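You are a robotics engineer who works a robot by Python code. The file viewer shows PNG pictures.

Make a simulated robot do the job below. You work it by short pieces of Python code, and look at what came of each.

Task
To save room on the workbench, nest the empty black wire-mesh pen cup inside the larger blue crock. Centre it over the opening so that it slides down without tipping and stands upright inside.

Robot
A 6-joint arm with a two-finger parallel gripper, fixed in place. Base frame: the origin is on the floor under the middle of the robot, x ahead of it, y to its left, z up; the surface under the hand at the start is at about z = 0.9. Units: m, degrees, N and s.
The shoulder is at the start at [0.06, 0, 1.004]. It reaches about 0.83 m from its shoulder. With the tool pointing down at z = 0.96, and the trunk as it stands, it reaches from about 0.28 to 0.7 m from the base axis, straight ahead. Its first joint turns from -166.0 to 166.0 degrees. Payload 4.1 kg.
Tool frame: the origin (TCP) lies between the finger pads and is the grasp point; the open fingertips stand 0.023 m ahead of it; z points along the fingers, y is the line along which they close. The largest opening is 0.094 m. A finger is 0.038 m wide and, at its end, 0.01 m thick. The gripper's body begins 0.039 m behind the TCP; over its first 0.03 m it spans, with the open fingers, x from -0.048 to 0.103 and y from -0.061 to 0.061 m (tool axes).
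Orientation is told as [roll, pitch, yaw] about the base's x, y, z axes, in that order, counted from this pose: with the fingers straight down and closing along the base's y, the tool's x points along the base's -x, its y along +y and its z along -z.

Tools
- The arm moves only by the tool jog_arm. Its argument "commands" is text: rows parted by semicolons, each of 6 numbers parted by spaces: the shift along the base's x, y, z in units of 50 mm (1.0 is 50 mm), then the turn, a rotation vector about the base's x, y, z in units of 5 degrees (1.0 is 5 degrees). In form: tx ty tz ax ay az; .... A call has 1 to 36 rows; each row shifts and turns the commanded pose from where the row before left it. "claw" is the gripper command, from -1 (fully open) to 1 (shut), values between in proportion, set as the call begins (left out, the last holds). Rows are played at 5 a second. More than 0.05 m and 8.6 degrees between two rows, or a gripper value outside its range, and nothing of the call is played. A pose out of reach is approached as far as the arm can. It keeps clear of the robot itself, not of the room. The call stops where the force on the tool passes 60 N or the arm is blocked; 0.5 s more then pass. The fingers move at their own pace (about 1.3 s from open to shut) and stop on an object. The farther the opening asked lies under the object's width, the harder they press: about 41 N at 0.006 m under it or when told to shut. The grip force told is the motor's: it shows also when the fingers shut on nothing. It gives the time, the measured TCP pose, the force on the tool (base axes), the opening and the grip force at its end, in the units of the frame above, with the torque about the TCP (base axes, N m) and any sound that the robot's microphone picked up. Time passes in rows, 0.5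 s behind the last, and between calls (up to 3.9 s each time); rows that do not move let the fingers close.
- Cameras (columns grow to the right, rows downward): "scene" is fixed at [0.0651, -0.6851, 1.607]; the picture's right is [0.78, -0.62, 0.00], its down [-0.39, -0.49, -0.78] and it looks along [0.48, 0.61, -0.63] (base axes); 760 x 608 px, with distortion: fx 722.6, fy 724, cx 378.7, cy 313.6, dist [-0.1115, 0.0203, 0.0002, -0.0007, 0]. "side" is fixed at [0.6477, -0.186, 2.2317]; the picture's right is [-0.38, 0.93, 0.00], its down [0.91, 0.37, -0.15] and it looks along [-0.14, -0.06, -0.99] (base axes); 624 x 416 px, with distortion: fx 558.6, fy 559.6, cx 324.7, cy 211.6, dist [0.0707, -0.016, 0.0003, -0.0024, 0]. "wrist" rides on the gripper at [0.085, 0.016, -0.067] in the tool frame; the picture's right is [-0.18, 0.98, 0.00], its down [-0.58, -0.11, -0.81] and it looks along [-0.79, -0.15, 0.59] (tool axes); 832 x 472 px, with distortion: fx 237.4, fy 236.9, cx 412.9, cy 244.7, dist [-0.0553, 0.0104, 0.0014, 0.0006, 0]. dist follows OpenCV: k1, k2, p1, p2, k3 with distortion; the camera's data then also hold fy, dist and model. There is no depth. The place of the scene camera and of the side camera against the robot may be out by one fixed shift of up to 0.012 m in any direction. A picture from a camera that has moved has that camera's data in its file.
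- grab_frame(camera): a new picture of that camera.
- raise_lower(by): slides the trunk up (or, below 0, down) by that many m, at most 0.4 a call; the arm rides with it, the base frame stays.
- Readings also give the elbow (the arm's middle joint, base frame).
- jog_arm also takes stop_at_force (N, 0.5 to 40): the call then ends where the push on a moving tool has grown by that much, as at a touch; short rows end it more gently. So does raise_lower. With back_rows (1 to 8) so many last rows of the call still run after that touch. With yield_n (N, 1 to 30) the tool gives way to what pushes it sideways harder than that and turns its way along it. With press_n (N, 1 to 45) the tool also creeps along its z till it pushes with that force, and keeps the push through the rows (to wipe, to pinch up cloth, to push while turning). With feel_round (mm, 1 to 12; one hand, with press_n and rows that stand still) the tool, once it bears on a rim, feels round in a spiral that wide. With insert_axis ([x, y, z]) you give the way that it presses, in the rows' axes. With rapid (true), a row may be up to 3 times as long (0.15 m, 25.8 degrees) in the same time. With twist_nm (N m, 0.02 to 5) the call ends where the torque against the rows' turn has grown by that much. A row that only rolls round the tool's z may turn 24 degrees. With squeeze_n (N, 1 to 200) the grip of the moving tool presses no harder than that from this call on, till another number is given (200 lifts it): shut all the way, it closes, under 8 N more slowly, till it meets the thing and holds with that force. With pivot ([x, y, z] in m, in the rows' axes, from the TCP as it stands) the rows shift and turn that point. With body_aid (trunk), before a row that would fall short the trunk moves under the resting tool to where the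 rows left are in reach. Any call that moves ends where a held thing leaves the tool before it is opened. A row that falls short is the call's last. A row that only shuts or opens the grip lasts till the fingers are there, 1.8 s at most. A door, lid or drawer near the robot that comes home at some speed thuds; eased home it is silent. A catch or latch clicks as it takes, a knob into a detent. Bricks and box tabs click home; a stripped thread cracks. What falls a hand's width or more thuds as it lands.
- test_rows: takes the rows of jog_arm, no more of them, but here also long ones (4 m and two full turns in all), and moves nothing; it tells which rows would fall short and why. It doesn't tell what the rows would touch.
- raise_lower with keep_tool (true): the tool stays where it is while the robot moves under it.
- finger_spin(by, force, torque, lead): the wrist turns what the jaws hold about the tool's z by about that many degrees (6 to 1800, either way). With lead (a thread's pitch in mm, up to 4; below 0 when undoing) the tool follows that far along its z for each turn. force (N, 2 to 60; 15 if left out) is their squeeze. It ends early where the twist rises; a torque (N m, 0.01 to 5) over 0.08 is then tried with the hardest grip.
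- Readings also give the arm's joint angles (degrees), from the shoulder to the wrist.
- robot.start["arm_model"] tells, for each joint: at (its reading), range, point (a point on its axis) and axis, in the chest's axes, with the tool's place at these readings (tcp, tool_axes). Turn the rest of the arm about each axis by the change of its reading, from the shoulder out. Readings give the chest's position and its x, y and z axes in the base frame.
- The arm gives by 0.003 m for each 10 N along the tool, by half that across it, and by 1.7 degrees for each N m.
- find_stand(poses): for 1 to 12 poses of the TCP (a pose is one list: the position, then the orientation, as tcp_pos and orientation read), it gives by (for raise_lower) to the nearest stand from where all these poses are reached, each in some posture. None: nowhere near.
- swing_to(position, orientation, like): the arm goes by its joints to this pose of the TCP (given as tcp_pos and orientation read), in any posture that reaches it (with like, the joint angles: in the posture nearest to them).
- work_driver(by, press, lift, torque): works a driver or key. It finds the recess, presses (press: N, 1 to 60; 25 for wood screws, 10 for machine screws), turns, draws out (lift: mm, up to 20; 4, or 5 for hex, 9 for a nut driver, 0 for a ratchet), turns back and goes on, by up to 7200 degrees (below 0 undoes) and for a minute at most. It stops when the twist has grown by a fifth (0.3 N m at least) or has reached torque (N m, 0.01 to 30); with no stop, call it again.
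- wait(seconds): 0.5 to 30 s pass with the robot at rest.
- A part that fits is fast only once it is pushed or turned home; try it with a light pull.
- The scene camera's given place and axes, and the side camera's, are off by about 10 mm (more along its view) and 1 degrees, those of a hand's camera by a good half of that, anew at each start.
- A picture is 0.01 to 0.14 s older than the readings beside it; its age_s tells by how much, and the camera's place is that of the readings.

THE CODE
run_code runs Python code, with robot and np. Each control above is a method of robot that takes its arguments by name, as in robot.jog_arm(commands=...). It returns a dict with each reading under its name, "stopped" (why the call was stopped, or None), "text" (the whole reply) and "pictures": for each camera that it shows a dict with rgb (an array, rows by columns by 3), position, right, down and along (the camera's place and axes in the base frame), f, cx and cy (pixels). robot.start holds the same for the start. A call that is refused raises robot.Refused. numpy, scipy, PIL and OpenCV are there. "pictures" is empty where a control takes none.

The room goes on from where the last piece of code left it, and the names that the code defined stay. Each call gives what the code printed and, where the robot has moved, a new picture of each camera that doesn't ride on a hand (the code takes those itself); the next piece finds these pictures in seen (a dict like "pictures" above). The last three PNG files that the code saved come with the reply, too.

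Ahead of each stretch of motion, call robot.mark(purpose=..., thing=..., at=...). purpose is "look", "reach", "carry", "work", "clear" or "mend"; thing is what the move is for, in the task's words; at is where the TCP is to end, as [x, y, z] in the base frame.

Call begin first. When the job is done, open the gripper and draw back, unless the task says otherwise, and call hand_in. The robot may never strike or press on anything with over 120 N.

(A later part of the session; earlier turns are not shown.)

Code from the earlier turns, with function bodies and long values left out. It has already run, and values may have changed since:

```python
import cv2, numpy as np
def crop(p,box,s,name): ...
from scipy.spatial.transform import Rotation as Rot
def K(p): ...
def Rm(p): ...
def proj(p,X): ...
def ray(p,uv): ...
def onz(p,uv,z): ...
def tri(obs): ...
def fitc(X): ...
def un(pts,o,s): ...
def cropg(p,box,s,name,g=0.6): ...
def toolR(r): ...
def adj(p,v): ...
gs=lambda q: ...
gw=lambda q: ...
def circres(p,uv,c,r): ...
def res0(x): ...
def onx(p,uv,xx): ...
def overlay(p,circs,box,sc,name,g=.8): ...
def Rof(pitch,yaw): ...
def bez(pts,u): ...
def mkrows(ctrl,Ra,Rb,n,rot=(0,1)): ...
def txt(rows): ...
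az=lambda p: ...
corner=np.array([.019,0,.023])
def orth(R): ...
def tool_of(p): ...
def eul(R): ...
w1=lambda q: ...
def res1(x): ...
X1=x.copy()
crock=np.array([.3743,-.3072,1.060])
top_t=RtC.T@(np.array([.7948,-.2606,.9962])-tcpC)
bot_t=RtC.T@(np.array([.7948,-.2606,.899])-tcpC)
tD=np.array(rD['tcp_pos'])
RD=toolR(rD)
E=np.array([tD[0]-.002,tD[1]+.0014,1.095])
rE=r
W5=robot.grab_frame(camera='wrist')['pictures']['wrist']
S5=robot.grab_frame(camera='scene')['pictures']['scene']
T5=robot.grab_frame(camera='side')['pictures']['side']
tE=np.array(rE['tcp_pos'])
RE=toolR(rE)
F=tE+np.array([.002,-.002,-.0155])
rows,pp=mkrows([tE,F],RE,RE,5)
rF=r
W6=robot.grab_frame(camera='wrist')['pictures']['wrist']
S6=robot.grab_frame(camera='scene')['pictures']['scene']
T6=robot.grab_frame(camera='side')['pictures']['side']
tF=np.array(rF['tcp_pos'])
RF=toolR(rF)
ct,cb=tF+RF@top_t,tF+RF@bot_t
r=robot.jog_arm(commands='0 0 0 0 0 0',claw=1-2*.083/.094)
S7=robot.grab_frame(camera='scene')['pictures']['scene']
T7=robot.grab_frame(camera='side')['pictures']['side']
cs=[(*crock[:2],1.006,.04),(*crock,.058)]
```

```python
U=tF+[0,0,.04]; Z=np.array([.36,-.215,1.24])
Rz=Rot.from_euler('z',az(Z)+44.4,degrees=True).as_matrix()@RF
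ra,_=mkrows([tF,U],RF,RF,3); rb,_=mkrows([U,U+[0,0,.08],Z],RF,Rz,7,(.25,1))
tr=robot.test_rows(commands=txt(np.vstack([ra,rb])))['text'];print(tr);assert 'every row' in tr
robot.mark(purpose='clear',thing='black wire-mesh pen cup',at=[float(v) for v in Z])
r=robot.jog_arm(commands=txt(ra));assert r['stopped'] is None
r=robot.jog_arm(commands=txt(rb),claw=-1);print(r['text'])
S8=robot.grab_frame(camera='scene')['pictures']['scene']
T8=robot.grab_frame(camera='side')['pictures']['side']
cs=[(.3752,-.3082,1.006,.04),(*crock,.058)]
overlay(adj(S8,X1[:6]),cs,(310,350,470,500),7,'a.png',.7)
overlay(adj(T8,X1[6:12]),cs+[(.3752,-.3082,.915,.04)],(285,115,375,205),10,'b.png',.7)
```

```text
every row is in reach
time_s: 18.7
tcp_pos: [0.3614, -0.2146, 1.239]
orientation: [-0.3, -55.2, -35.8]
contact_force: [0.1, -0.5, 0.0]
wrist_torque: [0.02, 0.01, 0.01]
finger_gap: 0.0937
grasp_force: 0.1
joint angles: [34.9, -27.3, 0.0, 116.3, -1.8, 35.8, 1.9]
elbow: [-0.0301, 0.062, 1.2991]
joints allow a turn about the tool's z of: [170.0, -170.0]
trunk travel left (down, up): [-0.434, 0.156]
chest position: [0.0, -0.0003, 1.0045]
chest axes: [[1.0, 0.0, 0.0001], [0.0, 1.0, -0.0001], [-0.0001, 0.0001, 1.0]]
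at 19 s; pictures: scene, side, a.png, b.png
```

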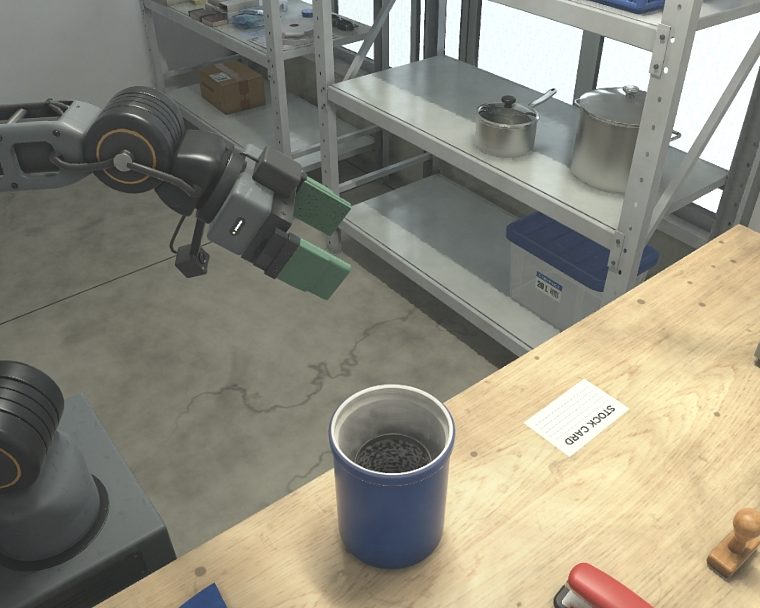

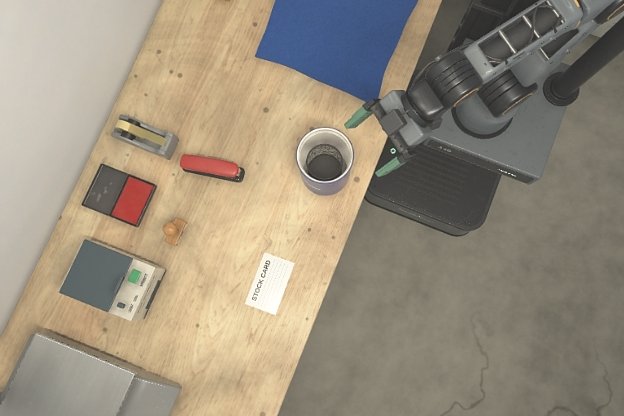

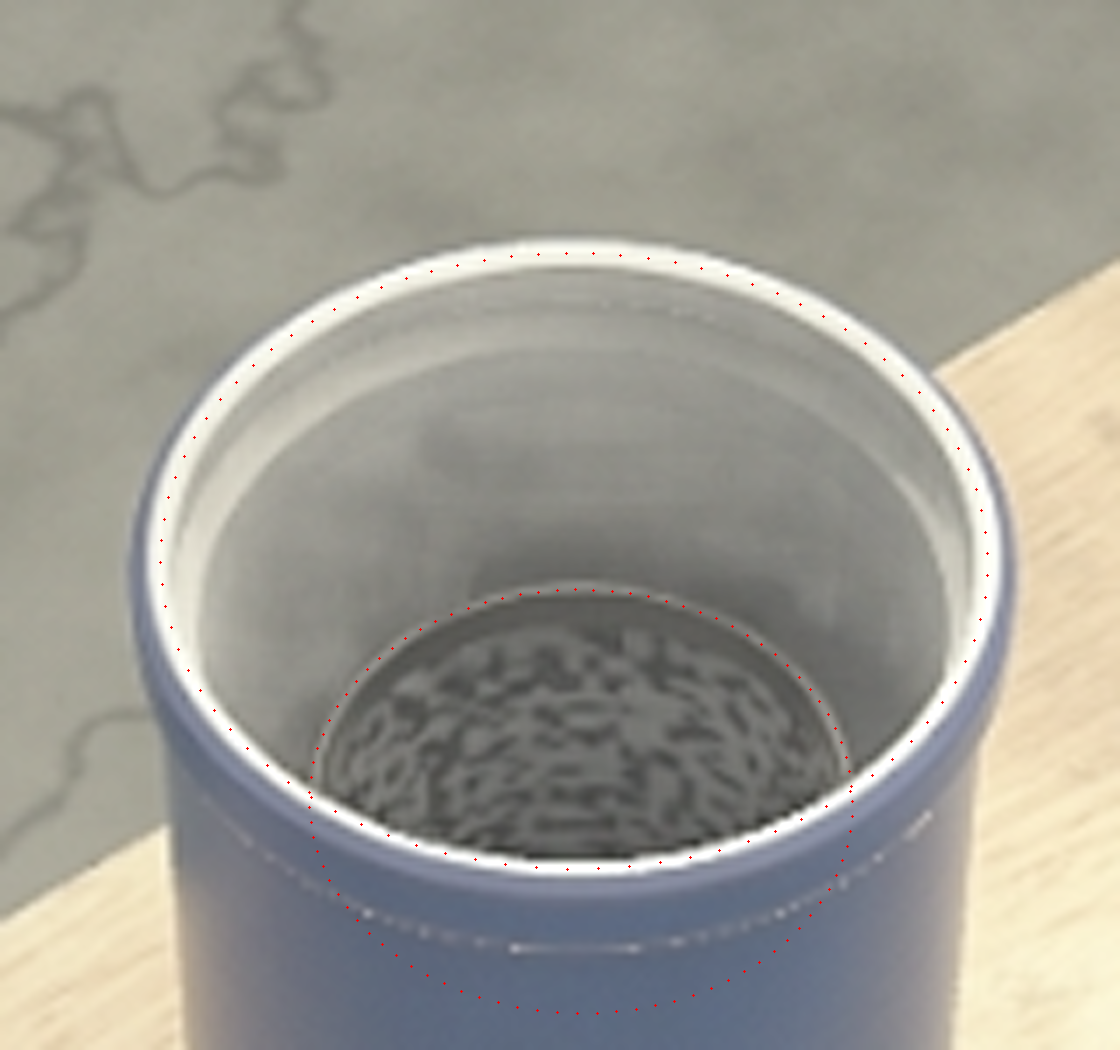

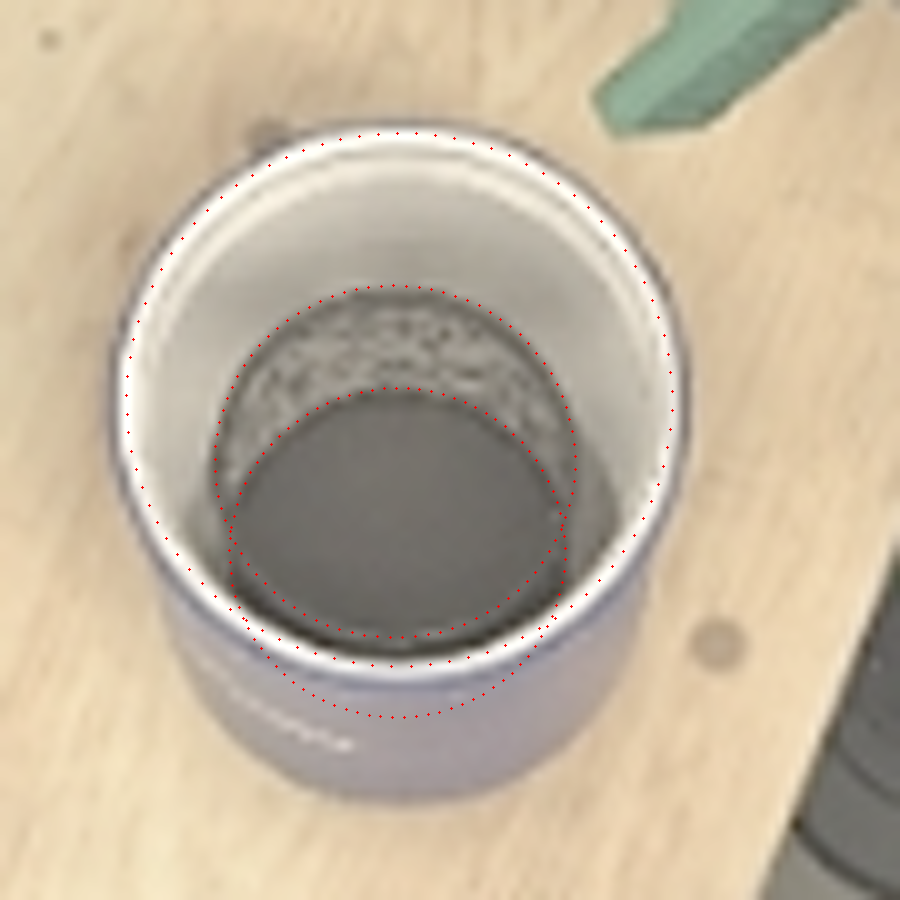

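Request:
hand_in()

```text
Handed in.
```

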